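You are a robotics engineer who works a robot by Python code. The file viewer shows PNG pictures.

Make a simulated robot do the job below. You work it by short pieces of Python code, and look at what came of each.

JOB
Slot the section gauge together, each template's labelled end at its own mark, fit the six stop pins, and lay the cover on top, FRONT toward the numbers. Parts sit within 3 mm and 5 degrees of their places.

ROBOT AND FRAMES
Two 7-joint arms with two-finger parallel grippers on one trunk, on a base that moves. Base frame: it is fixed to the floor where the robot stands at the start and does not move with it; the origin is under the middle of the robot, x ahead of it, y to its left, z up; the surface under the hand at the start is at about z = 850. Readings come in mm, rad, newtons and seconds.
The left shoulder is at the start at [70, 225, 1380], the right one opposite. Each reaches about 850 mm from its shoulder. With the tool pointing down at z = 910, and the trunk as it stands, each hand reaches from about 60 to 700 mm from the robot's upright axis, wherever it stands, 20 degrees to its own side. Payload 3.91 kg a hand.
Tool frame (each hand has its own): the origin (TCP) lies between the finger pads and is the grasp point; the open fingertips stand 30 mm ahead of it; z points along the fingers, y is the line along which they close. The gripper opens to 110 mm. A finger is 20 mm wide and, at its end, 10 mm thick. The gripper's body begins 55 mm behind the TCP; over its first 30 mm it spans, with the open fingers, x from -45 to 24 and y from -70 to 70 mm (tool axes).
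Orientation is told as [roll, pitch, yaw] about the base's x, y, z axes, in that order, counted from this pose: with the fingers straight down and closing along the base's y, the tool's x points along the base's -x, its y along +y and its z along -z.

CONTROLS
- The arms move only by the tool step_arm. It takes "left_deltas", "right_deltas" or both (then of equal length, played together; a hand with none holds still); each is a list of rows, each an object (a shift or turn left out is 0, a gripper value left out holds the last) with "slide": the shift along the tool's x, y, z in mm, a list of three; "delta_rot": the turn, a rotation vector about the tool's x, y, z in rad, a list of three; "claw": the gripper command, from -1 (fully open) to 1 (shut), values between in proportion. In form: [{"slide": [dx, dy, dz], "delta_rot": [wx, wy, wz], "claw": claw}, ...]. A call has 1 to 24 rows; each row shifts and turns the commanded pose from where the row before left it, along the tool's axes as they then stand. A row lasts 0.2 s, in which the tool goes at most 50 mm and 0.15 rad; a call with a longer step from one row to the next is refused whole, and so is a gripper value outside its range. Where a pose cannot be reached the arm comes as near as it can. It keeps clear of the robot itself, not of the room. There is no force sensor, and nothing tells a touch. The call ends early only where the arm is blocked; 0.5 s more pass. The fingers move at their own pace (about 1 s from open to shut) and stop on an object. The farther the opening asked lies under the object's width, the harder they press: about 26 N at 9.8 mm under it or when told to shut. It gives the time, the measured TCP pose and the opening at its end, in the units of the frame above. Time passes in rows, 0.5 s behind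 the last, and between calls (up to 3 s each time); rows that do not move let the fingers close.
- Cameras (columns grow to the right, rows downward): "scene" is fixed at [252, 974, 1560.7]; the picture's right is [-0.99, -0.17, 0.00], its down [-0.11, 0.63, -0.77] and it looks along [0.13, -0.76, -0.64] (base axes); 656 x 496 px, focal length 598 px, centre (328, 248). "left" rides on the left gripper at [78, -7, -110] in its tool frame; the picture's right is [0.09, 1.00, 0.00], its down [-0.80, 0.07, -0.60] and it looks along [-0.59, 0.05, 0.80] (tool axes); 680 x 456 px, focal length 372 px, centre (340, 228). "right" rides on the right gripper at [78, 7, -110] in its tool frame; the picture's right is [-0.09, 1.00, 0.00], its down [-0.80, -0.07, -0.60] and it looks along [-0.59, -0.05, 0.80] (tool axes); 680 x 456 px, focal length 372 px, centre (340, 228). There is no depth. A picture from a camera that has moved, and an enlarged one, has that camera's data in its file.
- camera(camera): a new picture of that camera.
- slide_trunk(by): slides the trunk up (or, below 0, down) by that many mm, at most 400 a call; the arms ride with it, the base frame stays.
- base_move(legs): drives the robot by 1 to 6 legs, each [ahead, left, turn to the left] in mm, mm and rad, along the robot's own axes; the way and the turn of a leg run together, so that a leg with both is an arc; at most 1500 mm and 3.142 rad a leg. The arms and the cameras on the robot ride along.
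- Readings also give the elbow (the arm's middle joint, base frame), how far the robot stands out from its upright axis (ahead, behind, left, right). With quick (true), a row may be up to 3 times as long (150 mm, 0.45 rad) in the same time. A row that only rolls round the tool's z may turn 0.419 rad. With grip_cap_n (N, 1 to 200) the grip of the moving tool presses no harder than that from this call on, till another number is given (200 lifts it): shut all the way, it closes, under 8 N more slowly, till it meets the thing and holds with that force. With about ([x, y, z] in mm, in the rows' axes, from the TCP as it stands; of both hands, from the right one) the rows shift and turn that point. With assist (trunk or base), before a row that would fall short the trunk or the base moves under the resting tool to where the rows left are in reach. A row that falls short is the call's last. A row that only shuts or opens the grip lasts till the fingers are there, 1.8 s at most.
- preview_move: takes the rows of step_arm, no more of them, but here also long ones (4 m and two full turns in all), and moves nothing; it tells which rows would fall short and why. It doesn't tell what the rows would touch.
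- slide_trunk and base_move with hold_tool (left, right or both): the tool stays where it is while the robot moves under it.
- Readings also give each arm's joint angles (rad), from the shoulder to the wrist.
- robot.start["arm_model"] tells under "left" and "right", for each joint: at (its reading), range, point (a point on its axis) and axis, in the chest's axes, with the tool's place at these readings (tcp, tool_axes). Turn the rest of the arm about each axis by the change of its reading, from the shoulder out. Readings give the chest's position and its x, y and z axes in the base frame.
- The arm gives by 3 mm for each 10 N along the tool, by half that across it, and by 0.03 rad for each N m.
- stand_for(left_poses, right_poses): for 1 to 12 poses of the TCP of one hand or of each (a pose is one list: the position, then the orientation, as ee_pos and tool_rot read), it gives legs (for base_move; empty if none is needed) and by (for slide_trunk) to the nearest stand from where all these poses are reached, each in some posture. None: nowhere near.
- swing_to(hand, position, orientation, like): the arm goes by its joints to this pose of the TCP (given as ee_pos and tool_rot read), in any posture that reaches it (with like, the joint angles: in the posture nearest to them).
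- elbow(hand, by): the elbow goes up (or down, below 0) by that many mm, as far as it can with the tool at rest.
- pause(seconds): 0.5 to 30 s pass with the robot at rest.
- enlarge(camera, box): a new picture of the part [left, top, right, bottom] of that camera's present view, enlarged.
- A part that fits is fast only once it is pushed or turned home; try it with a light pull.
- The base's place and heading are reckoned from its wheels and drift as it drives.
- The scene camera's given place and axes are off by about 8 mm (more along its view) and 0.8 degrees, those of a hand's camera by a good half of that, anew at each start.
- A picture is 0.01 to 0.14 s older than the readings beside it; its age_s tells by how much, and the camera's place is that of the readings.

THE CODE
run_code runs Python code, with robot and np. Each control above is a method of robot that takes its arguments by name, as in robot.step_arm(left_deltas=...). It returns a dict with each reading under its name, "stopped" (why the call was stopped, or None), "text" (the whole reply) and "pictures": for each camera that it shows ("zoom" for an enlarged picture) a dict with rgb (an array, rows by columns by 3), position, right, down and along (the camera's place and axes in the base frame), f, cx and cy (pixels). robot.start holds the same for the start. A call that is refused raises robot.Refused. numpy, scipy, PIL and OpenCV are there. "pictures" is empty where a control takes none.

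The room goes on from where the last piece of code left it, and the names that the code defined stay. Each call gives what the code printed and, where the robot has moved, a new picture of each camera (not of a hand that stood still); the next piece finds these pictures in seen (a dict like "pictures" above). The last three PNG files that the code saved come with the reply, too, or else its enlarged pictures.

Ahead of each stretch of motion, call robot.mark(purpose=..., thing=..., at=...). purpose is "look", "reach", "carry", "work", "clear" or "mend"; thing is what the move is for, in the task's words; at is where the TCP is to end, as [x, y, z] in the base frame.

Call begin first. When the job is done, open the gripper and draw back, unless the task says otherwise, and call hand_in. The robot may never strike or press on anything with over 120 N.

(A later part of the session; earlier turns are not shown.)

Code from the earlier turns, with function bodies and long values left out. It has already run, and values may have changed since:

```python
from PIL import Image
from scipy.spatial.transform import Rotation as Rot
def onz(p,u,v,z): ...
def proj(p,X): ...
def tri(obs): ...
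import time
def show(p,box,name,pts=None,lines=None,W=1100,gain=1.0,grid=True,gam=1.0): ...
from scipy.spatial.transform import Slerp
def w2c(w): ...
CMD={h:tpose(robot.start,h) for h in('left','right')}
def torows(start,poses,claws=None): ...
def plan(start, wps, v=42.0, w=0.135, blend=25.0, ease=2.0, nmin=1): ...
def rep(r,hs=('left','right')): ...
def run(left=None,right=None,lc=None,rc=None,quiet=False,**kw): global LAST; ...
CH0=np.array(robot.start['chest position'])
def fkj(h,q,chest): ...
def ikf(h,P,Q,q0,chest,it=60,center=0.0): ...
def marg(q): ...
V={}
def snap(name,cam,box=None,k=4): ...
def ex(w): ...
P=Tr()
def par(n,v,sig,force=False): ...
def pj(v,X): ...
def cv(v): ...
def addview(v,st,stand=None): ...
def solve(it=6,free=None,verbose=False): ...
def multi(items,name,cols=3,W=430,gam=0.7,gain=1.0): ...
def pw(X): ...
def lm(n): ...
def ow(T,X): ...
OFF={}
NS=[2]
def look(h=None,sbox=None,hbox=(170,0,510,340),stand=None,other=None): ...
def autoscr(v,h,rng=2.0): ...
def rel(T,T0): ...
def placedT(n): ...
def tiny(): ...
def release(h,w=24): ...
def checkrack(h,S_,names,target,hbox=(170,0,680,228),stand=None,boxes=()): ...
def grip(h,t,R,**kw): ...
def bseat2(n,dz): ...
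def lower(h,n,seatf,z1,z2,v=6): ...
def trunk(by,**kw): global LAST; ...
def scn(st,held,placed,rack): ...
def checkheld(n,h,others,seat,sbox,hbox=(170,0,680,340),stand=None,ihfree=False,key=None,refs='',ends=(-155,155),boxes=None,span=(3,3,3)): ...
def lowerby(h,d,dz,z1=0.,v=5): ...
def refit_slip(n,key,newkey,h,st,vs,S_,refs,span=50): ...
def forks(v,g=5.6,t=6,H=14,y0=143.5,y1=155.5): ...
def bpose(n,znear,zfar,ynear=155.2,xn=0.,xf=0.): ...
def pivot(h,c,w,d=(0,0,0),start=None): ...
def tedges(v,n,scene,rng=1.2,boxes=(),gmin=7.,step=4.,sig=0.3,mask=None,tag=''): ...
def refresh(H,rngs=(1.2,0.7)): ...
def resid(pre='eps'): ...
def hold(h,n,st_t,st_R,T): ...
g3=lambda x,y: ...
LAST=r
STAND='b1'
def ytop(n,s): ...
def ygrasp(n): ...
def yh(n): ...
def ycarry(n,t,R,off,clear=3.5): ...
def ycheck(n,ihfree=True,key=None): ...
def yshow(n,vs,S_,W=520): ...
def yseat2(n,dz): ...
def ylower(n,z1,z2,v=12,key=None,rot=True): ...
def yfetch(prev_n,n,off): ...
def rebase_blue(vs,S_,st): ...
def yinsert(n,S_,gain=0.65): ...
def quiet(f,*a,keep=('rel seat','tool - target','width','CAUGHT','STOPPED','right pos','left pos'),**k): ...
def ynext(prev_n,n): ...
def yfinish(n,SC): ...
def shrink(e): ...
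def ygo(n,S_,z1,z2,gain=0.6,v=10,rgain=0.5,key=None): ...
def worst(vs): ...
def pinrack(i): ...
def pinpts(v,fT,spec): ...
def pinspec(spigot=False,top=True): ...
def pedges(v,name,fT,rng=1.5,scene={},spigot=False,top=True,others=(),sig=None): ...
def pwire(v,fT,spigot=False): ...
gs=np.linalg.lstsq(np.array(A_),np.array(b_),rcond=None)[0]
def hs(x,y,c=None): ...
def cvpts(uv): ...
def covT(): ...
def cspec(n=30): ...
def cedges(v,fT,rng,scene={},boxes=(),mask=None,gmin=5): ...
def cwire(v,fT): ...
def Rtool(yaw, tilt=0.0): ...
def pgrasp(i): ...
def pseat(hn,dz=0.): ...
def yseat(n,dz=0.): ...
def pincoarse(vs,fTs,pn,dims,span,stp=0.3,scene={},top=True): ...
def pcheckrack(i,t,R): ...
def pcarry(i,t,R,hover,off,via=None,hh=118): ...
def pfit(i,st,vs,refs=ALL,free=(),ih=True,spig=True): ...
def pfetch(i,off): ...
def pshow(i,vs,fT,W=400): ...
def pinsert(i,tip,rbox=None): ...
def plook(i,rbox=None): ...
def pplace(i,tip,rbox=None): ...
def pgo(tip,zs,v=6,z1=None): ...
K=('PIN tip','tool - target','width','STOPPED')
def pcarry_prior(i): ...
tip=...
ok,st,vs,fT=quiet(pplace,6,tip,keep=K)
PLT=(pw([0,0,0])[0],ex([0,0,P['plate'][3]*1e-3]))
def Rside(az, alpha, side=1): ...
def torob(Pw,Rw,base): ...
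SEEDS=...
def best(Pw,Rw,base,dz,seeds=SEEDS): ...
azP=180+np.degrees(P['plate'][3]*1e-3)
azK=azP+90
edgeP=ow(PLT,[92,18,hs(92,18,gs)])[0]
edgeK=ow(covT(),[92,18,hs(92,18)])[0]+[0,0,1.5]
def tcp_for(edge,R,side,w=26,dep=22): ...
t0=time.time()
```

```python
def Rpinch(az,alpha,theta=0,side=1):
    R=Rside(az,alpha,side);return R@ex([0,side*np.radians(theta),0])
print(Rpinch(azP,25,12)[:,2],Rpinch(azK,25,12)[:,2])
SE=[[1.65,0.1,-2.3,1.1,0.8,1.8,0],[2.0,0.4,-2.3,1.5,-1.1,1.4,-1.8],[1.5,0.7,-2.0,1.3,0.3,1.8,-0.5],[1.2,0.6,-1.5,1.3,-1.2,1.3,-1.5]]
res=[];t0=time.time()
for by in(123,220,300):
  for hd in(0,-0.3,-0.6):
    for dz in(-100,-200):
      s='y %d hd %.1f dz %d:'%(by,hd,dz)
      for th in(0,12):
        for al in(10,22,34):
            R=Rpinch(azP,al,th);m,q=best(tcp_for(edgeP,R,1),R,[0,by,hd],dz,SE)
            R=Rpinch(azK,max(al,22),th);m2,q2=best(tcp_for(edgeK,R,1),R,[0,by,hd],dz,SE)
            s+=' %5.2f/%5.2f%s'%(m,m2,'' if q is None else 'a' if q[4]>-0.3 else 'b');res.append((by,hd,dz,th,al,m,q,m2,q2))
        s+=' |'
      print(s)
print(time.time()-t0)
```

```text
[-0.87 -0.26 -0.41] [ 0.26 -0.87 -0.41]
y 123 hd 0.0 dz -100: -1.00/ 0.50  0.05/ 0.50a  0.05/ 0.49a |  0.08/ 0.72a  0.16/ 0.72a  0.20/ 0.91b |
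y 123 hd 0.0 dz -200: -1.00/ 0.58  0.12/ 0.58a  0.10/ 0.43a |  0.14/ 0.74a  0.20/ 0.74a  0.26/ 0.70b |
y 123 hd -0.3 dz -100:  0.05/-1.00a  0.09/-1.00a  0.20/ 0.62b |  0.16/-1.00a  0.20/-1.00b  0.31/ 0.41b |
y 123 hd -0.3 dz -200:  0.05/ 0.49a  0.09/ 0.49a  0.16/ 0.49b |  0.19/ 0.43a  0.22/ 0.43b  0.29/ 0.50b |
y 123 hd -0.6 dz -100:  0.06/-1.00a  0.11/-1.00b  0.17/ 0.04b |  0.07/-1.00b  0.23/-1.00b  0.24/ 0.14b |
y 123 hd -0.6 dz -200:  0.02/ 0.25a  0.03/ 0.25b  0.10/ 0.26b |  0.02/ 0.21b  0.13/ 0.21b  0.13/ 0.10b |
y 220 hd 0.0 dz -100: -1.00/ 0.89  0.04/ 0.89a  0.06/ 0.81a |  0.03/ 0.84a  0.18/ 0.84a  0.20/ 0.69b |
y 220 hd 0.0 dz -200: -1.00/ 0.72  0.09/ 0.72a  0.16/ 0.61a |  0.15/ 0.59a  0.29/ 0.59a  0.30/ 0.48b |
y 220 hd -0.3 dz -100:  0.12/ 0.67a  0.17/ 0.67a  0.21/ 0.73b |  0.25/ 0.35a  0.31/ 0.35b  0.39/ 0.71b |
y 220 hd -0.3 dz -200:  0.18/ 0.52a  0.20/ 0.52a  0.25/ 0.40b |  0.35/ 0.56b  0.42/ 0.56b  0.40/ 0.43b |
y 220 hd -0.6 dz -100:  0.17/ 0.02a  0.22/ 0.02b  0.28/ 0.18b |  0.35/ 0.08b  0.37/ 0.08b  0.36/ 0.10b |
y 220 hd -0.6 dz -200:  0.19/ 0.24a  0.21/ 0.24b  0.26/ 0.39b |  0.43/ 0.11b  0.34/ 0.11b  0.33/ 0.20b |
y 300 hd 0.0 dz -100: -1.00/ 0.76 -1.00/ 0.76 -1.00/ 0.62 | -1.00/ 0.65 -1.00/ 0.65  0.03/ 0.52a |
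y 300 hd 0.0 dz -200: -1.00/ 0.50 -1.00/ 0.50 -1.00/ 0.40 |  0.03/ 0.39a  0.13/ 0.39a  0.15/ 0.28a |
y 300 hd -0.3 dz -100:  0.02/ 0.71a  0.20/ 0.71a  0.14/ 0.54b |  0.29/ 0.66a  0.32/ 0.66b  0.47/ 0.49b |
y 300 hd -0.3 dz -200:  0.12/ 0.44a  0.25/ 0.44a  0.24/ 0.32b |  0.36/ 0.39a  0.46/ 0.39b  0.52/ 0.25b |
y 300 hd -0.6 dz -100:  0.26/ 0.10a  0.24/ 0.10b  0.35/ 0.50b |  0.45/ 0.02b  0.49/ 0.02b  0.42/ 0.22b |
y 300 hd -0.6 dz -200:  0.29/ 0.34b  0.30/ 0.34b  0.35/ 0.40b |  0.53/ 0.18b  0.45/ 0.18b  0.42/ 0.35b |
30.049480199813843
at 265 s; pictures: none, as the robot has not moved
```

```python
TH=10.;DEP=21.;YG=20.;CTH=1.0
def grad(x,y): c=gs;return np.array([c[1]/100+2*c[2]*x/1e4+c[5]*y/15000,c[3]/150+2*c[4]*y/150**2+c[5]*x/15000])
def pinch_local():
    g=grad(92-DEP/2,YG);n=np.array([-g[0],-g[1],1]);n/=np.linalg.norm(n)
    et=np.array([0,1,g[1]]);et/=np.linalg.norm(et);inw=np.cross(n,et)
    z=inw*np.cos(np.radians(TH))-et*np.sin(np.radians(TH));R=np.stack([np.cross(n,z),n,z],1)
    return np.array([92,YG,hs(92,YG,gs)]),R
GL,RL=pinch_local()
def tcp_edge(E,R,w,dep=None): return E-R[:,2]*(30-(dep or DEP))+R[:,1]*w/2
def cov_table():
    t,R=covT();c=ow((t,R),cvpts([(-1,-1),(-1,1),(1,1),(1,-1)]));return t+[0,0,850.2-c[:,2].mean()],R
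def cov_lift(phi):
    t,R=cov_table();a,b=ow((t,R),cvpts([(-1,-1),(-1,1)]));ax=(a-b)/np.linalg.norm(a-b);Q=ex(ax*np.radians(phi));return a+Q@(t-a),Q@R
SUP=np.array([(x,y) for y in P['ms'] for x in np.linspace(-92,92,47)]+[(x,y) for x in P['mt'] for y in np.linspace(-155,155,63)])
def cov_place(phi,xf,dz=0.,dy=0.2):
    # cover tilted by phi about the gauge's long axis, its front edge at the pins (y=85) at x=xf, resting on the gauge
    Q=ex([0,-np.radians(phi),0]);f=np.array([-92,85.,(hs(-92,85,gs)+hs(-92,-85,gs))/2]);t=np.array([xf,85.+dy,f[2]])-Q@f
    g=np.array([(x,y,hs(x,y,gs)) for y in P['ms'] for x in np.linspace(-92,-50,85)]);W=g@Q.T+t;k=np.abs(W[:,0])<=92
    t[2]+=-(W[k,2]-hs(W[k,0],W[k,1],gs)).min()+dz
    return PLT[0]+PLT[1]@t,PLT[1]@Q
def pinch_at(T,w=CTH):
    R=T[1]@RL;return tcp_edge(ow(T,GL)[0],R,w),R
PHK=26.;PHP=26.
RK=cov_lift(PHK)[1]@RL;RP=cov_place(PHP,-89.5)[1]@RL
print('pick z',RK[:,2],'x',RK[:,0],'place z',RP[:,2],'x',RP[:,0])
def fingerbox(t,R,w,s=-1):
    return np.array([t+R@[x,s*(w/2+d),z] for x in(-10.5,10.5) for d,z in((0,30),(11,30),(11,14),(15,14),(15,-20),(0,-20))])
def bodybox(t,R,w):
    y=max(56,w/2+15);return np.array([t+R@[x,s*y,z] for x in(-45,24) for s in(-1,1) for z in(-55,-135)]+[t+R@[x,-7+s*28,z] for x in(30,105) for s in(-1,1) for z in(-90,-150)])
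E0=ow(cov_table(),GL)[0]
for w in(50,56,62):
    t=tcp_edge(E0-[0,0,3.5],RK,w);print('w',w,'tcp',t,'finger low',fingerbox(t,RK,w)[:,2].min()-850,'body low',bodybox(t,RK,w)[:,2].min()-850)
Ef=ow(cov_place(0,-92),GL)[0];t=tcp_edge(Ef-[0,0,4],RP,22)
ss=np.array([t+RP@[x,-(11+d),z] for x in(-10.5,10.5) for z in np.linspace(-10,30,41) for d in((0,11) if z>14 else (0,15))]);L=(ss-PLT[0])@PLT[1];k=L[:,0]<92.5
print('finger in cell: y',L[k,1].min(),L[k,1].max(),'of 2.6..33.7; x min',L[:,0].min(),'of 66.6')
def cover_path():
    W=[(tcp_edge(E0-[0,0,3.5],RK,56)-RK[:,2]*45+[0,0,10],RK),(tcp_edge(E0-[0,0,3.5],RK,56),RK),pinch_at(cov_lift(PHK))]
    up=W[-1][0]+[0,0,140];pl=pinch_at(cov_place(PHP,-89.5));top=pl[0]+[0,0,80]
    Rm=Slerp([0,1],Rot.from_matrix([RK,RP]))(0.5).as_matrix()
    W+=[(up,RK),((up+top)/2+[45,0,0],Rm),(top,RP),pl,(tcp_edge(Ef-[0,0,4],RP,22),RP),(tcp_edge(Ef-[0,0,4],RP,22)-RP[:,2]*30,RP)]
    return W
W=cover_path()
def simulate(W,base,dz,q0,verbose=True):
    q=np.array(q0,float);ch=CH0+[0,0,dz];worst_=9;out=[]
    q,e=ikf('left',*torob(*W[0],base),q,ch,it=100,center=0.3)
    for a,b in zip(W[:-1],W[1:]):
        for p,R in plan(a,[b],v=15,w=0.05,ease=0):
            qn,e=ikf('left',*torob(p,R,base),q,ch,it=22,center=0.1);jump=np.abs(qn-q).max();q=qn;worst_=min(worst_,marg(q).min() if e<1 else -1)
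        J=fkj('left',q,ch);out.append(q)
        if verbose: print(b[0].round(0),q,'marg %.2f sv %.0f'%(marg(q).min(),np.linalg.svd(J[2])[1][-1]),'elbow',(J[3][3]+[base[0],base[1],0]).round(0),'e %.1f'%e)
    return worst_,out
for s in SE[:3]:
    print('seed',s);print(simulate(W,[0,123,0],-200,s)[0])
```

```text
pick z [ 0.22 -0.95 -0.22] x [0.98 0.21 0.08] place z [-0.94 -0.21 -0.27] x [ 0.18 -0.98  0.13]
w 50 tcp [311.37 561.65 895.81] finger low 3.025100167519213 body low 0.03505060060933829
w 56 tcp [311.29 560.96 898.73] finger low 3.025100167519213 body low 2.952402603390965
w 62 tcp [311.21 560.27 901.64] finger low 3.025100167519213 body low 5.869754606172478
finger in cell: y 5.596355429565799 30.68653656469109 of 2.6..33.7; x min 70.67495533861104 of 66.6
seed [1.65, 0.1, -2.3, 1.1, 0.8, 1.8, 0]
[311. 561. 899.] [ 0.73  1.75 -1.65  1.54  0.24  1.46 -0.72] marg 0.54 sv 40 elbow [  45.  647. 1204.] e 0.0
[314. 539. 954.] [ 0.69  1.9  -1.51  1.73  0.2   1.42 -0.67] marg 0.58 sv 75 elbow [  21.  639. 1241.] e 0.0
[ 314.  539. 1094.] [ 0.94  2.14 -1.36  1.88  0.11  1.52 -0.38] marg 0.43 sv 117 elbow [ -45.  612. 1269.] e 0.0
[ 395.  333. 1101.] [-0.77  2.02  0.48  1.78  0.1   1.6  -0.42] marg 0.39 sv 73 elbow [ 178.  614. 1268.] e 0.0
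[ 386.  128. 1107.] [-1.13  2.54  1.14  1.66 -0.71  1.8  -1.14] marg 0.02 sv 90 elbow [ 306.  502. 1283.] e 75.6
[ 386.  128. 1027.] [-1.13  2.54  0.75  1.73  0.64  1.67 -0.17] marg 0.02 sv 90 elbow [ 307.  506. 1276.] e 108.4
[406. 130. 953.] [-1.13  2.54  0.68  1.74  0.21  1.57 -0.67] marg 0.02 sv 124 elbow [ 306.  507. 1275.] e 143.0
[435. 136. 961.] [-1.13  2.54  0.69  1.68  0.21  1.61 -0.66] marg 0.02 sv 122 elbow [ 306.  507. 1275.] e 147.8
-1
seed [2.0, 0.4, -2.3, 1.5, -1.1, 1.4, -1.8]
[311. 561. 899.] [ 1.24  1.71 -1.89  1.48 -0.78  1.45 -1.5 ] marg 0.56 sv 35 elbow [  45.  648. 1182.] e 0.0
[314. 539. 954.] [ 1.23  1.85 -1.72  1.67 -0.82  1.39 -1.37] marg 0.62 sv 55 elbow [   8.  642. 1198.] e 0.0
[ 314.  539. 1094.] [ 1.17  2.03 -1.28  1.81 -0.96  1.49 -1.14] marg 0.51 sv 55 elbow [ -35.  626. 1231.] e 0.0
[ 395.  333. 1101.] [-0.78  2.02  0.56  1.78 -0.22  1.6  -0.67] marg 0.37 sv 81 elbow [ 179.  614. 1267.] e 0.0
[ 386.  128. 1107.] [-1.13  2.54  1.14  1.65 -0.75  1.8  -1.18] marg 0.02 sv 86 elbow [ 306.  502. 1284.] e 78.5
[ 386.  128. 1027.] [-1.13  2.54  0.75  1.77  0.23  1.69 -0.58] marg 0.02 sv 119 elbow [ 307.  506. 1277.] e 146.0
[406. 130. 953.] [-1.13  2.54  0.64  1.72  0.4   1.6  -0.51] marg 0.02 sv 109 elbow [ 306.  507. 1275.] e 146.1
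[435. 136. 961.] [-1.13  2.54  0.66  1.67  0.4   1.64 -0.5 ] marg 0.02 sv 108 elbow [ 306.  507. 1275.] e 150.0
-1
seed [1.5, 0.7, -2.0, 1.3, 0.3, 1.8, -0.5]
[311. 561. 899.] [ 0.74  1.75 -1.66  1.54  0.23  1.46 -0.74] marg 0.54 sv 40 elbow [  45.  647. 1204.] e 0.0
[314. 539. 954.] [ 0.7   1.9  -1.51  1.73  0.18  1.42 -0.68] marg 0.58 sv 75 elbow [  20.  639. 1240.] e 0.0
[ 314.  539. 1094.] [ 0.94  2.14 -1.36  1.88  0.09  1.52 -0.4 ] marg 0.43 sv 117 elbow [ -46.  612. 1268.] e 0.0
[ 395.  333. 1101.] [-0.77  2.02  0.48  1.78  0.09  1.6  -0.43] marg 0.39 sv 73 elbow [ 178.  614. 1268.] e 0.0
[ 386.  128. 1107.] [-1.13  2.54  1.14  1.66 -0.73  1.8  -1.16] marg 0.02 sv 87 elbow [ 306.  502. 1283.] e 76.4
[ 386.  128. 1027.] [-1.13  2.54  0.99  1.74 -0.7   1.68 -1.27] marg 0.02 sv 94 elbow [ 307.  504. 1281.] e 106.7
[406. 130. 953.] [-1.13  2.54  0.64  1.72  0.44  1.61 -0.48] marg 0.02 sv 106 elbow [ 306.  508. 1275.] e 147.1
[435. 136. 961.] [-1.13  2.54  0.85  1.63 -0.66  1.72 -1.38] marg 0.02 sv 102 elbow [ 307.  505. 1278.] e 152.8
-1
at 265 s; pictures: none, as the robot has not moved
```

```python
def simrev(W,base,dz,seed):
    Wr=W[::-1];q=np.array(seed,float);ch=CH0+[0,0,dz];q,e=ikf('left',*torob(*Wr[0],base),q,ch,it=100,center=0.3)
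    if e>1: return -1,None,None
    wm=marg(q).min();j2=q[1];qs=[q];sv=1e9
    for a,b in zip(Wr[:-1],Wr[1:]):
        for p,R in plan(a,[b],v=22,w=0.08,ease=0):
            q,e=ikf('left',*torob(p,R,base),q,ch,it=20,center=0.1);wm=min(wm,marg(q).min() if e<1 else -1);j2=max(j2,q[1]);sv=min(sv,np.linalg.svd(fkj('left',q,ch)[2])[1][-1])
        qs.append(q)
    return wm,(round(j2,2),round(sv)),qs[::-1]
t0=time.time()
for by,hd in((200,0),(240,0),(240,-0.15),(280,-0.15),(240,-0.3),(280,-0.3),(310,-0.3)):
    for dz in(-120,-200):
        s='y %d hd %.2f dz %d: '%(by,hd,dz)
        for seed in SE[:2]:
            wm,j2,qs=simrev(W,[0,by,hd],dz,seed);s+=' %.2f %s'%(wm,j2)
            if qs is not None: s+=' pick %s place %s |'%(qs[1].round(1),qs[-2].round(1))
        print(s)
print(time.time()-t0)
# where the mast and the table's edge stand
quiet(multi,[('S0',[470,330,620,496]),('R22',[440,40,620,260])],'a',W=600)
```

```text
y 200 hd 0.00 dz -120:  0.02 (np.float64(2.04), 25) pick [ 1.2  1.6 -2.3  1.6  0.3  1.2 -0.9] place [ 1.4 -0.1 -2.4  0.7  0.2  1.9 -0.7] | 0.02 (np.float64(2.04), 25) pick [ 1.2  1.6 -2.3  1.6  0.3  1.2 -0.9] place [ 1.4 -0.1 -2.4  0.7  0.2  1.9 -0.8] |
y 200 hd 0.00 dz -200:  0.06 (np.float64(2.08), 67) pick [ 1.5  1.8 -2.1  1.8 -0.5  1.2 -1.2] place [ 1.6 -0.  -2.2  1.   0.3  1.8 -0.5] | 0.06 (np.float64(2.08), 67) pick [ 1.5  1.8 -2.1  1.8 -0.5  1.2 -1.2] place [ 1.6 -0.  -2.2  1.   0.3  1.8 -0.5] |
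y 240 hd 0.00 dz -120:  -1.00 None -1.00 None
y 240 hd 0.00 dz -200:  0.03 (np.float64(2.13), 69) pick [ 1.4  1.8 -2.1  1.9 -0.4  1.1 -1.1] place [ 1.5 -0.1 -2.2  0.8  0.2  1.9 -0.5] | 0.03 (np.float64(2.13), 69) pick [ 1.4  1.8 -2.1  1.9 -0.4  1.1 -1.1] place [ 1.5 -0.1 -2.2  0.8  0.2  1.9 -0.5] |
y 240 hd -0.15 dz -120:  0.02 (np.float64(2.31), 57) pick [ 1.5  1.8 -2.5  1.7 -0.1  1.2 -1.1] place [ 1.4  0.  -2.3  0.8  0.4  1.8 -0.5] | 0.02 (np.float64(2.31), 57) pick [ 1.5  1.8 -2.5  1.7 -0.1  1.2 -1.1] place [ 1.4  0.  -2.3  0.8  0.4  1.8 -0.5] |
y 240 hd -0.15 dz -200:  0.17 (np.float64(2.37), 91) pick [ 1.5  2.1 -2.2  1.9 -0.6  1.2 -1.3] place [ 1.6  0.1 -2.2  1.1  0.4  1.7 -0.4] | 0.18 (np.float64(2.37), 93) pick [ 1.5  2.1 -2.2  1.9 -0.6  1.2 -1.3] place [ 1.6  0.1 -2.2  1.1  0.3  1.7 -0.5] |
y 280 hd -0.15 dz -120:  0.08 (np.float64(2.32), 50) pick [ 1.3  1.7 -2.4  1.8  0.2  1.1 -1. ] place [ 1.3 -0.1 -2.3  0.7  0.2  1.8 -0.6] | 0.08 (np.float64(2.32), 50) pick [ 1.3  1.7 -2.4  1.8  0.2  1.1 -1. ] place [ 1.3 -0.1 -2.3  0.7  0.2  1.8 -0.6] |
y 280 hd -0.15 dz -200:  0.15 (np.float64(2.41), 80) pick [ 1.5  2.1 -2.2  2.  -0.5  1.1 -1.2] place [ 1.5  0.  -2.2  0.9  0.3  1.8 -0.4] | 0.15 (np.float64(2.41), 80) pick [ 1.5  2.1 -2.2  2.  -0.5  1.1 -1.2] place [ 1.5  0.  -2.2  0.9  0.3  1.7 -0.5] |
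y 240 hd -0.30 dz -120:  0.04 (np.float64(2.53), 72) pick [ 1.6  2.1 -2.5  1.7 -0.5  1.2 -1.5] place [ 1.4  0.2 -2.3  1.   0.8  1.7 -0.1] | 0.04 (np.float64(2.53), 94) pick [ 1.6  2.1 -2.5  1.7 -0.4  1.2 -1.4] place [ 1.5  0.2 -2.4  1.1 -0.   1.6 -0.9] |
y 240 hd -0.30 dz -200:  -1.00 (np.float64(2.53), 79) pick [ 1.5  2.3 -2.2  1.9 -0.8  1.2 -1.5] place [ 1.6  0.3 -2.3  1.2  0.8  1.7 -0. ] | -1.00 (np.float64(2.53), 81) pick [ 1.5  2.3 -2.2  1.9 -0.8  1.2 -1.5] place [ 1.7  0.3 -2.3  1.3 -0.2  1.6 -0.9] |
y 280 hd -0.30 dz -120:  0.03 (np.float64(2.51), 55) pick [ 1.2  1.9 -2.5  1.8  0.4  1.1 -0.9] place [ 1.4  0.1 -2.3  0.9  0.6  1.7 -0.3] | 0.07 (np.float64(2.5), 45) pick [ 1.1  1.8 -2.5  1.8  0.6  1.1 -0.8] place [ 1.5  0.1 -2.3  1.   0.2  1.6 -0.7] |
y 280 hd -0.30 dz -200:  -1.00 (np.float64(2.48), 71) pick [ 0.2  1.9 -1.8  2.   1.   1.  -0.6] place [ 1.6  0.2 -2.3  1.1  0.6  1.7 -0.2] | -1.00 (np.float64(2.5), 71) pick [ 0.3  1.9 -1.8  2.   0.9  1.1 -0.6] place [ 1.6  0.2 -2.2  1.2 -0.1  1.6 -0.8] |
y 310 hd -0.30 dz -120:  0.08 (np.float64(2.49), 52) pick [ 0.8  1.7 -2.3  1.9  0.7  1.  -0.8] place [ 1.4  0.1 -2.3  0.8  0.4  1.7 -0.5] | 0.08 (np.float64(2.48), 53) pick [ 0.8  1.7 -2.3  1.9  0.7  1.  -0.8] place [ 1.4  0.1 -2.3  0.8  0.3  1.7 -0.6] |
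y 310 hd -0.30 dz -200:  -1.00 (np.float64(2.51), 87) pick [ 0.2  1.9 -1.7  2.1  0.9  1.  -0.7] place [ 1.5  0.2 -2.2  1.   0.4  1.7 -0.3] | -1.00 (np.float64(2.51), 88) pick [ 0.2  1.9 -1.7  2.1  0.9  1.  -0.7] place [ 1.6  0.2 -2.2  1.1  0.   1.6 -0.7] |
7.115597724914551
at 265 s; pictures: a.png
```

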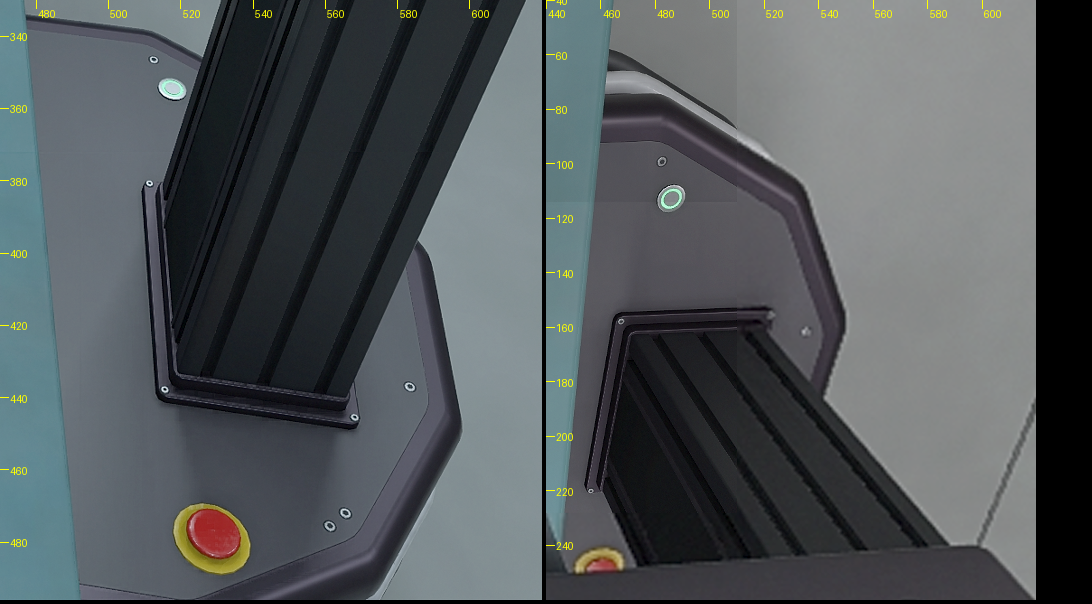

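```python
def fromrob(p,R,base):
    Q=ex([0,0,base[2]]);return Q@p+[base[0],base[1],0],Q@R
b_now=[-1.8,123.3,0.004]
def scheme(b2,dz,seed,verbose=False,b1=b_now):
    W=cover_path();A=[torob(*w,b1) for w in W[:4]];B=[torob(*w,b2) for w in W[5:]]
    wm,j2,qs=simrev(A+B,[0,0,0],dz,seed)
    return wm,j2,qs
for dz in(7,-60):
  for b2 in([0,200,-0.6],[0,260,-0.6],[0,320,-0.6],[0,260,-0.8],[0,320,-0.8],[30,300,-0.7]):
    wm,j2,qs=scheme(b2,dz,SE[0])
    print('dz',dz,b2,'marg %.2f'%wm,j2,*([] if qs is None else [qs[i].round(1) for i in(1,3,4,6)]))
fl=[tri([(cv('S0'),511.3,380.6),(cv('R22'),467.5,158)])]
print(onz(cv('S0'),511.3,380.6,300),onz(cv('S0'),515.5,437.5,300),onz(cv('S0'),568,445,300),onz(cv('S0'),597,447,280))
tiny()
```

```text
dz 7 [0, 200, -0.6] marg -1.00 (np.float64(1.49), 8) [ 0.2  1.  -1.2  0.6  0.7  1.7 -0.5] [ 1.3  1.5 -2.4  1.3  1.4  1.4  0.2] [ 1.4  0.7 -2.4  1.3  1.4  1.7  0.3] [ 1.   0.5 -2.4  0.8  1.3  1.7 -0. ]
dz 7 [0, 260, -0.6] marg -1.00 (np.float64(1.52), 10) [ 0.2  1.  -1.2  0.6  0.7  1.7 -0.5] [ 1.3  1.5 -2.5  1.3  1.3  1.4  0.1] [ 1.5  0.5 -2.5  1.2  1.3  1.6  0.2] [ 1.   0.4 -2.3  0.7  1.   1.7 -0.1]
dz 7 [0, 320, -0.6] marg 0.06 (np.float64(1.73), 9) [ 0.2  1.  -1.3  0.6  0.7  1.7 -0.5] [ 1.3  1.7 -2.   1.6 -0.5  1.4 -1.3] [ 1.6  0.5 -2.5  1.3  0.5  1.4 -0.4] [ 1.1  0.3 -2.3  0.6  0.6  1.6 -0.5]
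dz 7 [0, 260, -0.8] marg -1.00 (np.float64(1.49), 8) [ 0.2  1.  -1.2  0.6  0.7  1.7 -0.5] [ 1.2  1.5 -2.4  1.3  1.4  1.4  0.2] [ 1.4  0.8 -2.4  1.2  1.4  1.6  0.3] [ 1.   0.6 -2.4  0.8  1.4  1.5  0.1]
dz 7 [0, 320, -0.8] marg -1.00 (np.float64(1.5), 10) [ 0.2  1.  -1.2  0.6  0.7  1.7 -0.5] [ 1.4  1.5 -2.5  1.3  1.3  1.4  0.1] [ 1.5  0.6 -2.5  1.2  1.3  1.4  0.2] [ 1.   0.5 -2.3  0.7  1.2  1.6 -0. ]
dz 7 [30, 300, -0.7] marg -1.00 (np.float64(1.5), 9) [ 0.2  1.  -1.2  0.6  0.7  1.7 -0.5] [ 1.2  1.5 -2.4  1.3  1.3  1.4  0.1] [ 1.4  0.5 -2.4  1.2  1.3  1.5  0.3] [ 1.   0.4 -2.4  0.7  1.3  1.5  0.1]
dz -60 [0, 200, -0.6] marg -1.00 (np.float64(1.9), 19) [ 0.3  1.3 -1.3  1.1 -0.2  1.5 -1.3] [-0.3  1.8 -0.9  1.6  1.4  1.3  0.1] [ 1.6  0.8 -2.4  1.4  1.4  1.7  0.5] [ 1.2  0.6 -2.4  1.   1.4  1.7  0.2]
dz -60 [0, 260, -0.6] marg -1.00 (np.float64(1.84), 20) [ 0.3  1.3 -1.3  1.1 -0.2  1.5 -1.2] [-0.2  1.8 -1.   1.6  1.3  1.3  0.1] [ 1.6  0.6 -2.5  1.3  1.4  1.5  0.4] [ 1.2  0.5 -2.5  0.9  1.3  1.6  0.2]
dz -60 [0, 320, -0.6] marg 0.02 (np.float64(1.82), 7) [ 0.2  1.2 -1.3  1.   0.9  1.5 -0.3] [ 1.4  1.8 -1.8  1.6 -1.   1.4 -1.5] [ 1.8  0.6 -2.5  1.5  0.6  1.4 -0.2] [ 1.2  0.4 -2.3  0.8  1.1  1.6  0. ]
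dz -60 [0, 260, -0.8] marg -1.00 (np.float64(1.84), 22) [ 0.3  1.3 -1.3  1.1 -0.2  1.5 -1.2] [-0.1  1.8 -1.1  1.6  1.2  1.3  0. ] [ 1.7  0.9 -2.5  1.4  1.4  1.6  0.4] [ 1.2  0.7 -2.5  1.   1.4  1.5  0.1]
dz -60 [0, 320, -0.8] marg -1.00 (np.float64(1.91), 19) [ 0.3  1.3 -1.3  1.1 -0.2  1.5 -1.3] [-0.3  1.8 -0.9  1.6  1.4  1.3  0.1] [ 1.6  0.7 -2.5  1.3  1.3  1.5  0.3] [ 1.2  0.6 -2.5  1.   1.3  1.4  0.1]
dz -60 [30, 300, -0.7] marg -1.00 (np.float64(1.84), 19) [ 0.3  1.3 -1.3  1.1 -0.2  1.5 -1.3] [-0.3  1.8 -1.   1.6  1.3  1.3  0.1] [ 1.6  0.6 -2.5  1.3  1.4  1.4  0.4] [ 1.2  0.4 -2.5  0.9  1.4  1.4  0.2]
[-44.65 -60.42 300.  ] [-44.74 107.95 300.  ] [-164.89  107.08  300.  ] [-238.84   87.01  280.  ]
at 265 s; pictures: a.png
```

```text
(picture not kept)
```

```python
DZ0=LAST['chest position'][2]-CH0[2]
def emu(p,R,base,dz):
    p,R=torob(p,R,base);p=p-[0,0,dz-DZ0];return fromrob(p,R,b_now)
def prevq(h,targets):
    rows=torows(CMD[h],[(np.array(t[0],float),t[1]) for t in targets]);return robot.preview_move(**{h+'_deltas':rows})
def cand(b1,dz1,b2,dz2,dz3):
    W=cover_path();p0,R_=CMD['left']
    T=[(p0+[0,0,50],R_)]+[emu(W[0][0]+[0,0,90],W[0][1],b1,dz1)]+[emu(*w,b1,dz1) for w in W[:4]]
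    if b1==b2: T+=[emu(*W[4],b2,dz2)]
    T+=[emu(*W[5],b2,dz2)]+[emu(*w,b2,dz3) for w in W[6:]]
    r=prevq('left',T);return r
r=cand([0,240,-0.15],-200,[0,240,-0.15],-200,-200);print(r.keys());print(r['text'])
for c in [([0,123,0],-200,[0,123,0],-200,-200),([0,280,0],-100,[0,280,-0.5],-100,-180),([0,280,0],-100,[0,280,-0.7],-100,-180),([0,240,0],-100,[0,240,-0.5],-100,-180),([0,123,0],-80,[0,280,-0.6],-80,-160),([0,280,-0.15],-150,[0,280,-0.15],-150,-230),([0,280,-0.3],-120,[0,280,-0.3],-120,-200)]:
    print(c,cand(*c)['text'])
tiny()
```

```text
dict_keys(['stopped', 'text', 'left hand would fall short', 'pictures'])
left hand would fall short: row 2, 3, 4, 5, 6, 7, 8 (row 2: joint 4 at its end (1 is at the shoulder); short by 280.0 mm and 1.536 rad; another posture of the arm reaches the last pose; with assist the robot looks for a place from which the rows are in reach)
([0, 123, 0], -200, [0, 123, 0], -200, -200) left hand would fall short: row 2, 3, 5, 6, 7, 8, 9, 10, 11 (row 2: joint 4 at its end (1 is at the shoulder); short by 315.0 mm and 1.536 rad; another posture of the arm reaches the last pose; with assist the robot looks for a place from which the rows are in reach)
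([0, 280, 0], -100, [0, 280, -0.5], -100, -180) left hand would fall short: row 2, 7, 8, 9, 10 (row 2: joint 4 at its end (1 is at the shoulder); short by 150.0 mm and 1.414 rad; another posture of the arm reaches the last pose; with assist the robot looks for a place from which the rows are in reach)
([0, 280, 0], -100, [0, 280, -0.7], -100, -180) left hand would fall short: row 2, 9, 10 (row 2: joint 4 at its end (1 is at the shoulder); short by 150.0 mm and 1.414 rad; another posture of the arm reaches the last pose; with assist the robot looks for a place from which the rows are in reach)
([0, 240, 0], -100, [0, 240, -0.5], -100, -180) every row is in reach
([0, 123, 0], -80, [0, 280, -0.6], -80, -160) left hand would fall short: row 6, 7, 8, 9, 10 (row 6: joint 1, 5 at its end (1 is at the shoulder); short by 23.0 mm and 0.0 rad; another posture of the arm reaches the last pose; with assist the robot looks for a place from which the rows are in reach)
([0, 280, -0.15], -150, [0, 280, -0.15], -150, -230) left hand would fall short: row 2, 3, 8, 9, 10, 11 (row 2: joint 4 at its end (1 is at the shoulder); short by 223.0 mm and 1.501 rad; another posture of the arm reaches the last pose; with assist the robot looks for a place from which the rows are in reach)
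([0, 280, -0.3], -120, [0, 280, -0.3], -120, -200) left hand would fall short: row 2, 3, 4, 5, 6, 7 (row 2: joint 4 at its end (1 is at the shoulder); short by 253.0 mm and 1.449 rad; another posture of the arm reaches the last pose; with assist the robot looks for a place from which the rows are in reach)
at 265 s; pictures: scene, a.png
```

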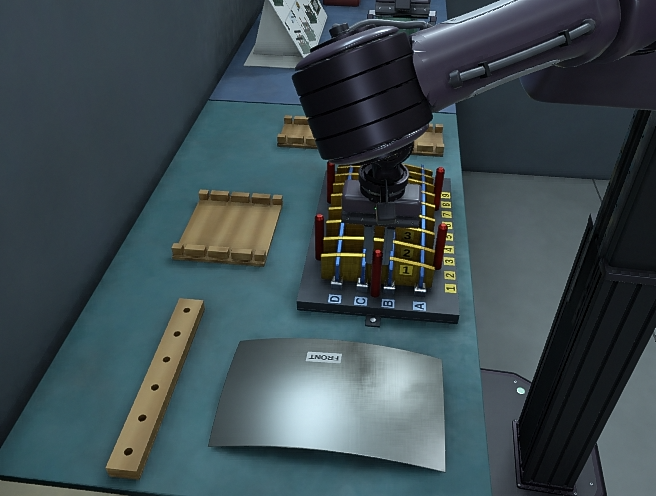

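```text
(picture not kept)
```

```python
def cand(b1,dz1,b2,dz2,dz3,push=0.,pitch=0.):
    W=cover_path();p0,R_=CMD['left']
    hv=emu(W[0][0]+[0,0,10],W[0][1],b1,dz1)
    T=[(p0+[0,0,50],R_),hv]+[emu(*w,b1,dz1) for w in W[:4]]
    T+=[emu(*W[5],b2,dz2)]+[emu(w[0]+[push,-push/2,-push/2],ex([0,pitch,0])@w[1],b2,dz3) for w in W[6:]]
    t=prevq('left',T)['text'];return 'ok' if t.startswith('every') else t[28:110]
for y in(240,270):
  for hd in(-0.4,-0.55):
    for dzs in((-100,-100,-180),(-100,-100,-100),(-140,-140,-140),(-180,-180,-180)):
        print(y,hd,dzs,[cand([0,y,0],dzs[0],[0,y,hd],dzs[1],dzs[2],pu,pi) for pu,pi in((0,0),(20,0.1))])
tiny()
```

```text
240 -0.4 (-100, -100, -180) ['ok', 'ok']
240 -0.4 (-100, -100, -100) ['ok', 'ok']
240 -0.4 (-140, -140, -140) ['ok', 'ok']
240 -0.4 (-180, -180, -180) ['ok', 'ok']
240 -0.55 (-100, -100, -180) ['ok', 'ok']
240 -0.55 (-100, -100, -100) ['ok', 'ok']
240 -0.55 (-140, -140, -140) ['ok', 'ok']
240 -0.55 (-180, -180, -180) ['ok', 'ok']
270 -0.4 (-100, -100, -180) ['ok', 'ok']
270 -0.4 (-100, -100, -100) ['ok', 'ok']
270 -0.4 (-140, -140, -140) ['ok', 'ok']
270 -0.4 (-180, -180, -180) ['row 2, 7, 8, 9, 10 (row 2: joint 4 at its end (1 is at the shoulder); short by 157', 'row 2, 7, 8, 9, 10 (row 2: joint 4 at its end (1 is at the shoulder); short by 157']
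270 -0.55 (-100, -100, -180) ['ok', 'ok']
270 -0.55 (-100, -100, -100) ['ok', 'ok']
270 -0.55 (-140, -140, -140) ['ok', 'ok']
270 -0.55 (-180, -180, -180) ['row 2, 8, 9, 10 (row 2: joint 4 at its end (1 is at the shoulder); short by 157.0 ', 'row 2, 8, 9, 10 (row 2: joint 4 at its end (1 is at the shoulder); short by 157.0 ']
at 265 s; pictures: scene, a.png
```

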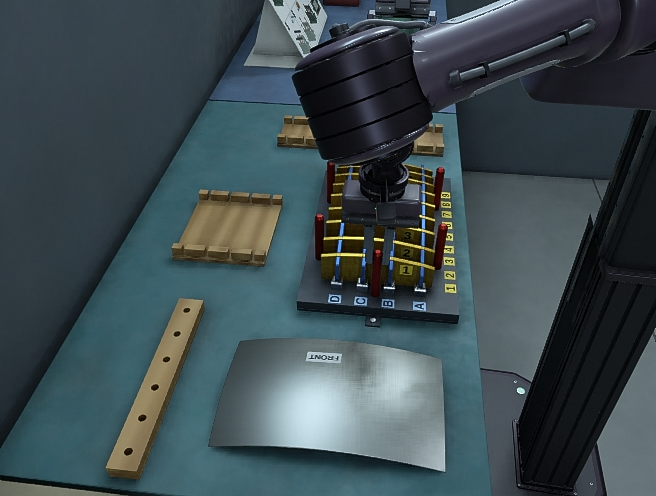

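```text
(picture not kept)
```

```python
B1=[-1.8,245,0.004];B2=[-1.8,245,-0.496];DZ=-150.
WK=60.
tK=tcp_edge(E0-[0,0,3.5],RK,WK)
hoverW=(tK-RK[:,2]*48+[0,0,12],RK)
hl=emu(*hoverW,B1,DZ);hr=emu(np.array([320.,-290,1060]),Rtool(93,40),B2,DZ);print(hoverW[0],hl[0],hr[0])
p0,R_=CMD['left']
print(prevq('left',[(p0+[0,0,50],R_),hl])['text'],prevq('right',[hr])['text'])
ok=all(prevq(h,T)['text'].startswith('every') for h,T in(('left',[(p0+[0,0,50],R_),hl]),('right',[hr])))
if ok:
    robot.mark(purpose='clear',thing='stop pin 6',at=[float(p0[0]),float(p0[1]),float(p0[2]+50)])
    c=(p0+[0,0,2.0],R_);run(left=[c,c],lc=[w2c(34)]*2,quiet=True)
    robot.mark(purpose='reach',thing='cover',at=[float(x) for x in tK])
    pl_=plan(CMD['left'],[(p0+[0,0,55],R_,25),hl],blend=16,w=0.14);pr_=plan(CMD['right'],[hr+(22,)])
    print(len(pl_),len(pr_))
    r=run(left=pl_,right=pr_,lc=[None]*4+[w2c(WK)])
```

```text
[300.67 606.11 923.24] [ 300.67  484.41 1080.94] [ 537.1  -191.93 1217.7 ]
every row is in reach right hand would fall short: row 1 (row 1: joint 2 at its end (1 is at the shoulder); short by 10.0 mm and 0.017 rad; another posture of the arm reaches the last pose; with assist the robot looks for a place from which the rows are in reach)
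at 265 s; pictures: scene
```

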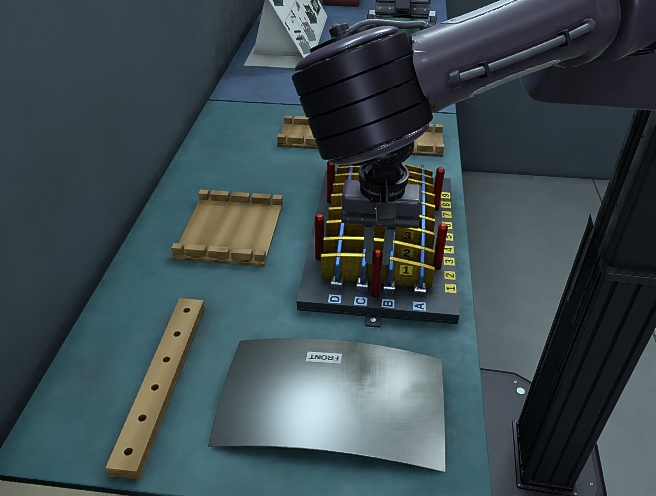

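```python
for Pw,yw,tl in(([320,-300,1040],93,45),([280,-290,1050],86,42),([250,-290,1050],80,42),([230,-280,1050],76,42)):
    hr=emu(np.array(Pw,float),Rtool(yw,tl),B2,DZ)
    print(Pw,hr[0],prevq('right',[hr])['text'][:90],'|',prevq('right',[([hr[0][0],hr[0][1],1090],hr[1]),hr])['text'][:90])
tiny()
```

```text
[320, -300, 1040] [ 541.89 -200.7  1197.7 ] every row is in reach | right hand would fall short: row 1, 2 (row 1: joint 3 at its end (1 is at the shoulder); s
[280, -290, 1050] [ 502.  -211.1 1207.7] every row is in reach | every row is in reach
[250, -290, 1050] [ 475.67 -225.49 1207.7 ] every row is in reach | every row is in reach
[230, -280, 1050] [ 453.32 -226.3  1207.7 ] every row is in reach | every row is in reach
at 265 s; pictures: scene, a.png
```

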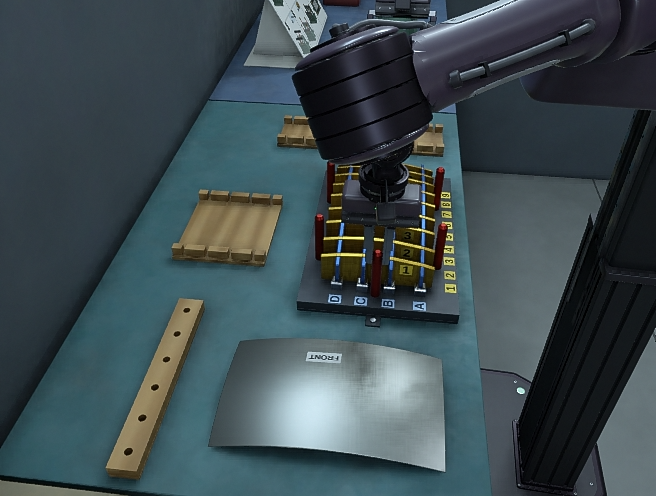

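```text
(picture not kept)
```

```python
hr=emu(np.array([280.,-290,1050]),Rtool(86,42),B2,DZ)
p0,R_=CMD['left']
robot.mark(purpose='clear',thing='stop pin 6',at=[float(p0[0]),float(p0[1]),float(p0[2]+50)])
c=(p0+[0,0,2.0],R_);run(left=[c,c],lc=[w2c(34)]*2,quiet=True)
robot.mark(purpose='reach',thing='cover',at=[float(x) for x in tK])
pl_=plan(CMD['left'],[(p0+[0,0,55],R_,25),hl],blend=16,w=0.14);pr_=plan(CMD['right'],[hr+(20,)])
print(len(pl_),len(pr_))
r=run(left=pl_,right=pr_,lc=[None]*4+[w2c(WK)])
pR=snap('Rq','right',[170,100,510,328])
quiet(show,pR,[200,110,500,290],'a',W=1000,gam=0.7,lines=[proj(pR,[[150,650,850],[450,650,850],[450,900,850],[150,900,850],[150,650,850]])])
```

```text
18 14
left pos [ 299.6  484.9 1081.3] err [-1.07  0.49  0.36] roterr(mrad) [-0.9  4.2  5.1] w 59.5 q [1.368, 1.799, -2.129, 1.758, -0.391, 1.236, -1.211]
right pos [ 503.9 -209.3 1207.5] err [ 1.9  1.8 -0.2] roterr(mrad) [-5.8 -4.3  1.7] w 110.3 q [2.073, 0.71, -2.531, 1.087, -1.484, 1.321, -0.377]
t 270.4 stopped None base [-1.8, 123.3, 0.004] chest [3.3, 123.5, 1387.5]
at 270 s; pictures: scene, right, left, a.png
```

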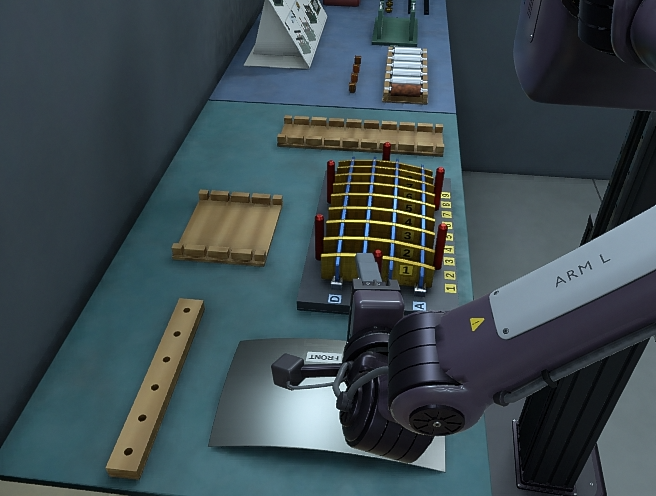

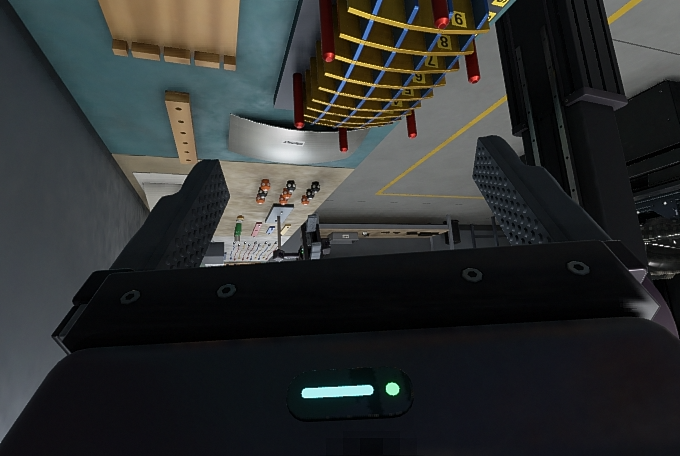

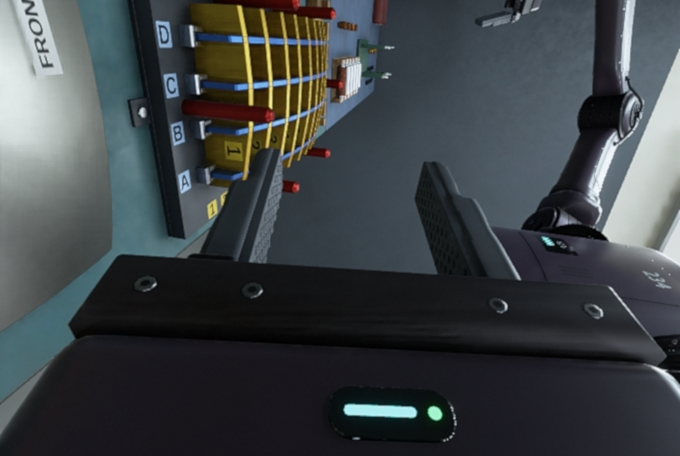

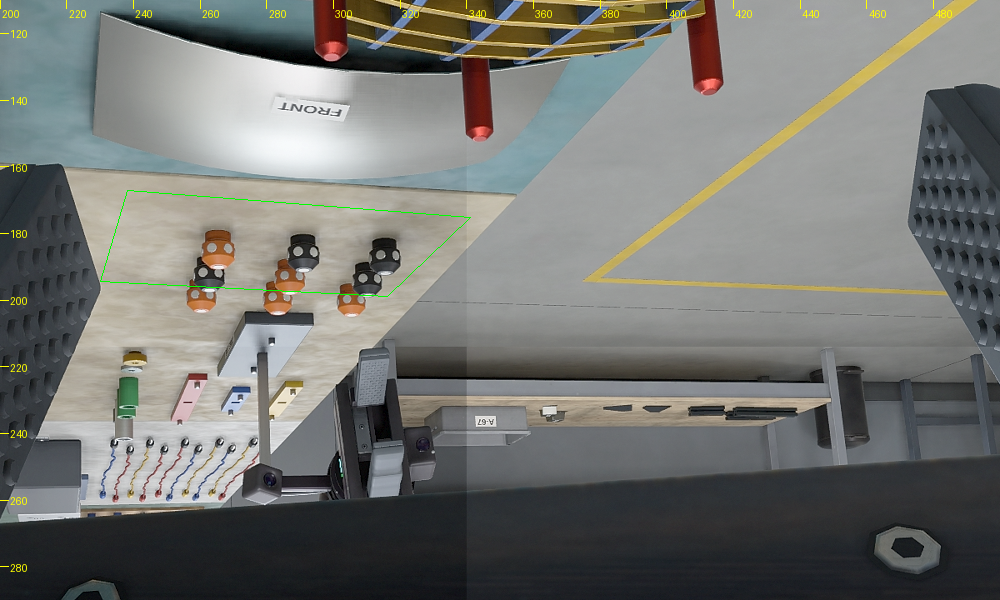

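```python
st='s%d'%NS[0];NS[0]+=1
snap('Rq','right',[170,0,510,228]);addview('Rq',st,STAND);snap('Sq','scene',[246,248,574,496]);addview('Sq',st,STAND);snap('Lq','left',[0,0,510,228]);addview('Lq',st,STAND)
solve(2,free=['d_'+st+'*'])
z=robot.enlarge(camera='right',box=[230,150,343,226])['pictures']['zoom']
Image.fromarray(z['rgb']).save('b.png');print(z['f'],z['cx'],z['cy'])
q_=cv('Rq')
for u,v in((265,181),(291,182),(315,183),(262.5,189),(286.5,190),(310.5,191),(260.5,196),(283,197),(305.5,197.5),(278.5,217),(282,203.5),(294,204)):
    print((u,v),onz(q_,u,v,850).round(0))
print('bench edge',onz(q_,260,160.7,850),onz(q_,355,168,850),onz(q_,318,205,850))
# height of the front middle knob
b=onz(q_,291,182,850);print([ (h,pj('Rq',b+[0,0,h])[0].round(1)) for h in(20,30,40,50)])
ch=np.array(LAST['chest position']);Pq,Rq_,J,pts=fkj('left',LAST['left_joint angles'],ch);pts=pts+(np.array(LAST['left_ee_pos'])-Pq);ax=J[3:].T/300
print('j5',pts[4],ax[4],'j6',pts[5],ax[5])
th=np.linspace(0,2*np.pi,40)
def ring(c,a,r):
    u=np.cross(a,[0.3,0.2,1]);u/=np.linalg.norm(u);w=np.cross(a,u);return c+r*(np.outer(np.cos(th),u)+np.outer(np.sin(th),w))
ln=[pj('Sq',ring(pts[5]+s*ax[5],ax[5],38)) for s in(-38,38)]
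quiet(show,V['Sq'],[260,245,540,480],'a',W=800,gam=0.6,lines=ln)
```

```text
2230.7 661.0 468.0
(265, 181) [361. 773. 850.]
(291, 182) [279. 767. 850.]
(315, 183) [201. 762. 850.]
(262.5, 189) [355. 854. 850.]
(286.5, 190) [275. 850. 850.]
(310.5, 191) [191. 846. 850.]
(260.5, 196) [349. 933. 850.]
(283, 197) [269. 932. 850.]
(305.5, 197.5) [188. 924. 850.]
(278.5, 217) [ 224. 1228.  850.]
(282, 203.5) [ 255. 1015.  850.]
(294, 204) [ 208. 1015.  850.]
bench edge [401.23 614.1  850.  ] [124.68 609.58 850.  ] [ 110.96 1014.69  850.  ]
[(20, array([291.2, 188. ])), (30, array([291.3, 191. ])), (40, array([291.4, 194. ])), (50, array([291.5, 197.1]))]
j5 [ 225.96  668.35 1190.81] [ 0.09 -0.99  0.08] j6 [ 257.6   665.47 1122.92] [-0.9  -0.11 -0.42]
at 270 s; pictures: b.png, a.png
```

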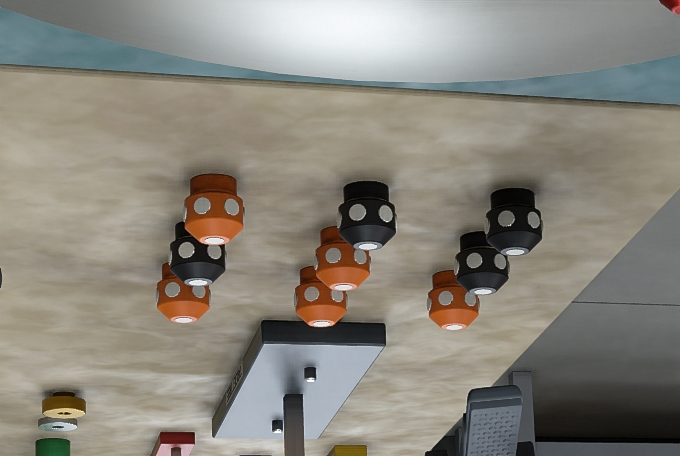

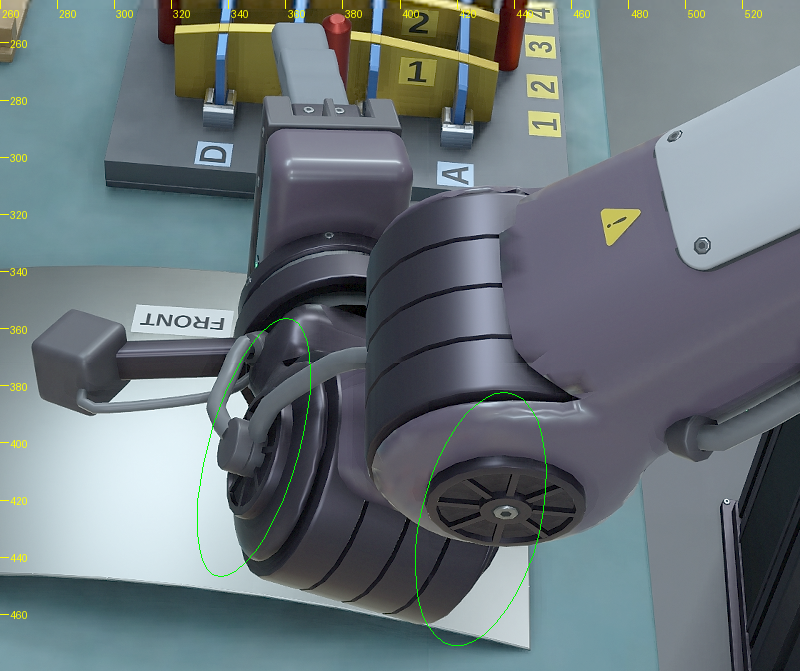

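```python
def basemove(leg,**kw):
    global LAST
    b0=np.array(LAST['robot x, y, heading']);r=robot.base_move(legs=[leg],**kw);LAST=r
    b1=np.array(r['robot x, y, heading']);Qb=ex([0,0,b1[2]-b0[2]])
    for h in CMD:
        CMD[h]=(np.r_[b1[:2],0]+Qb@(CMD[h][0]-np.r_[b0[:2],0]),Qb@CMD[h][1])
        OFF[h]=(Qb@OFF[h][0],Qb@OFF[h][1]@Qb.T)
    rep(r);return r
r=basemove([0,122,0])
if not r['stopped'] and abs(r['robot x, y, heading'][1]-245)<10:
    r=trunk(-150)
    STAND='b2';par('base_b2',[0,0,0],[6,6,15])
    st,vs=look('left',(164,300,492,496),(0,0,510,260),STAND,other=('right',(170,0,510,228)))
    quiet(multi,[(vs[0],[0,0,510,280],dict(lines=cwire(vs[0],covT))),(vs[2],[190,280,490,496],dict(lines=cwire(vs[2],covT))),(vs[1],[200,0,500,260])],'a',cols=2,W=700)
```

```text
left pos [ 298.   610.9 1079.6] err [-4.97  4.79 -1.34] roterr(mrad) [-6.   4.2 -1.3] w 59.5 q [1.365, 1.791, -2.129, 1.751, -0.393, 1.246, -1.216]
right pos [ 504.7  -83.1 1207.5] err [ 0.4  6.3 -0.2] roterr(mrad) [-4.3 -2.8  3.3] w 110.3 q [2.073, 0.707, -2.536, 1.086, -1.484, 1.328, -0.38]
t 272.3 stopped None base [0.5, 245.0, 0.004] chest [4.2, 249.9, 1386.4]
left pos [298.5 609.2 931.2] err [-4.47  3.09  0.26] roterr(mrad) [-4.   4.6 -1.1] w 59.5 q [1.353, 1.789, -2.121, 1.751, -0.382, 1.248, -1.21]
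right pos [ 503.1  -85.3 1059.3] err [-1.2  4.1  1.6] roterr(mrad) [-4.9 -3.9  3.7] w 110.3 q [2.075, 0.702, -2.545, 1.084, -1.477, 1.337, -0.377]
t 274.7 stopped None base [0.5, 244.8, 0.002] chest [3.0, 248.4, 1237.7]
[-733.0, 207.0]
at 275 s; pictures: scene, right, left, a.png
```

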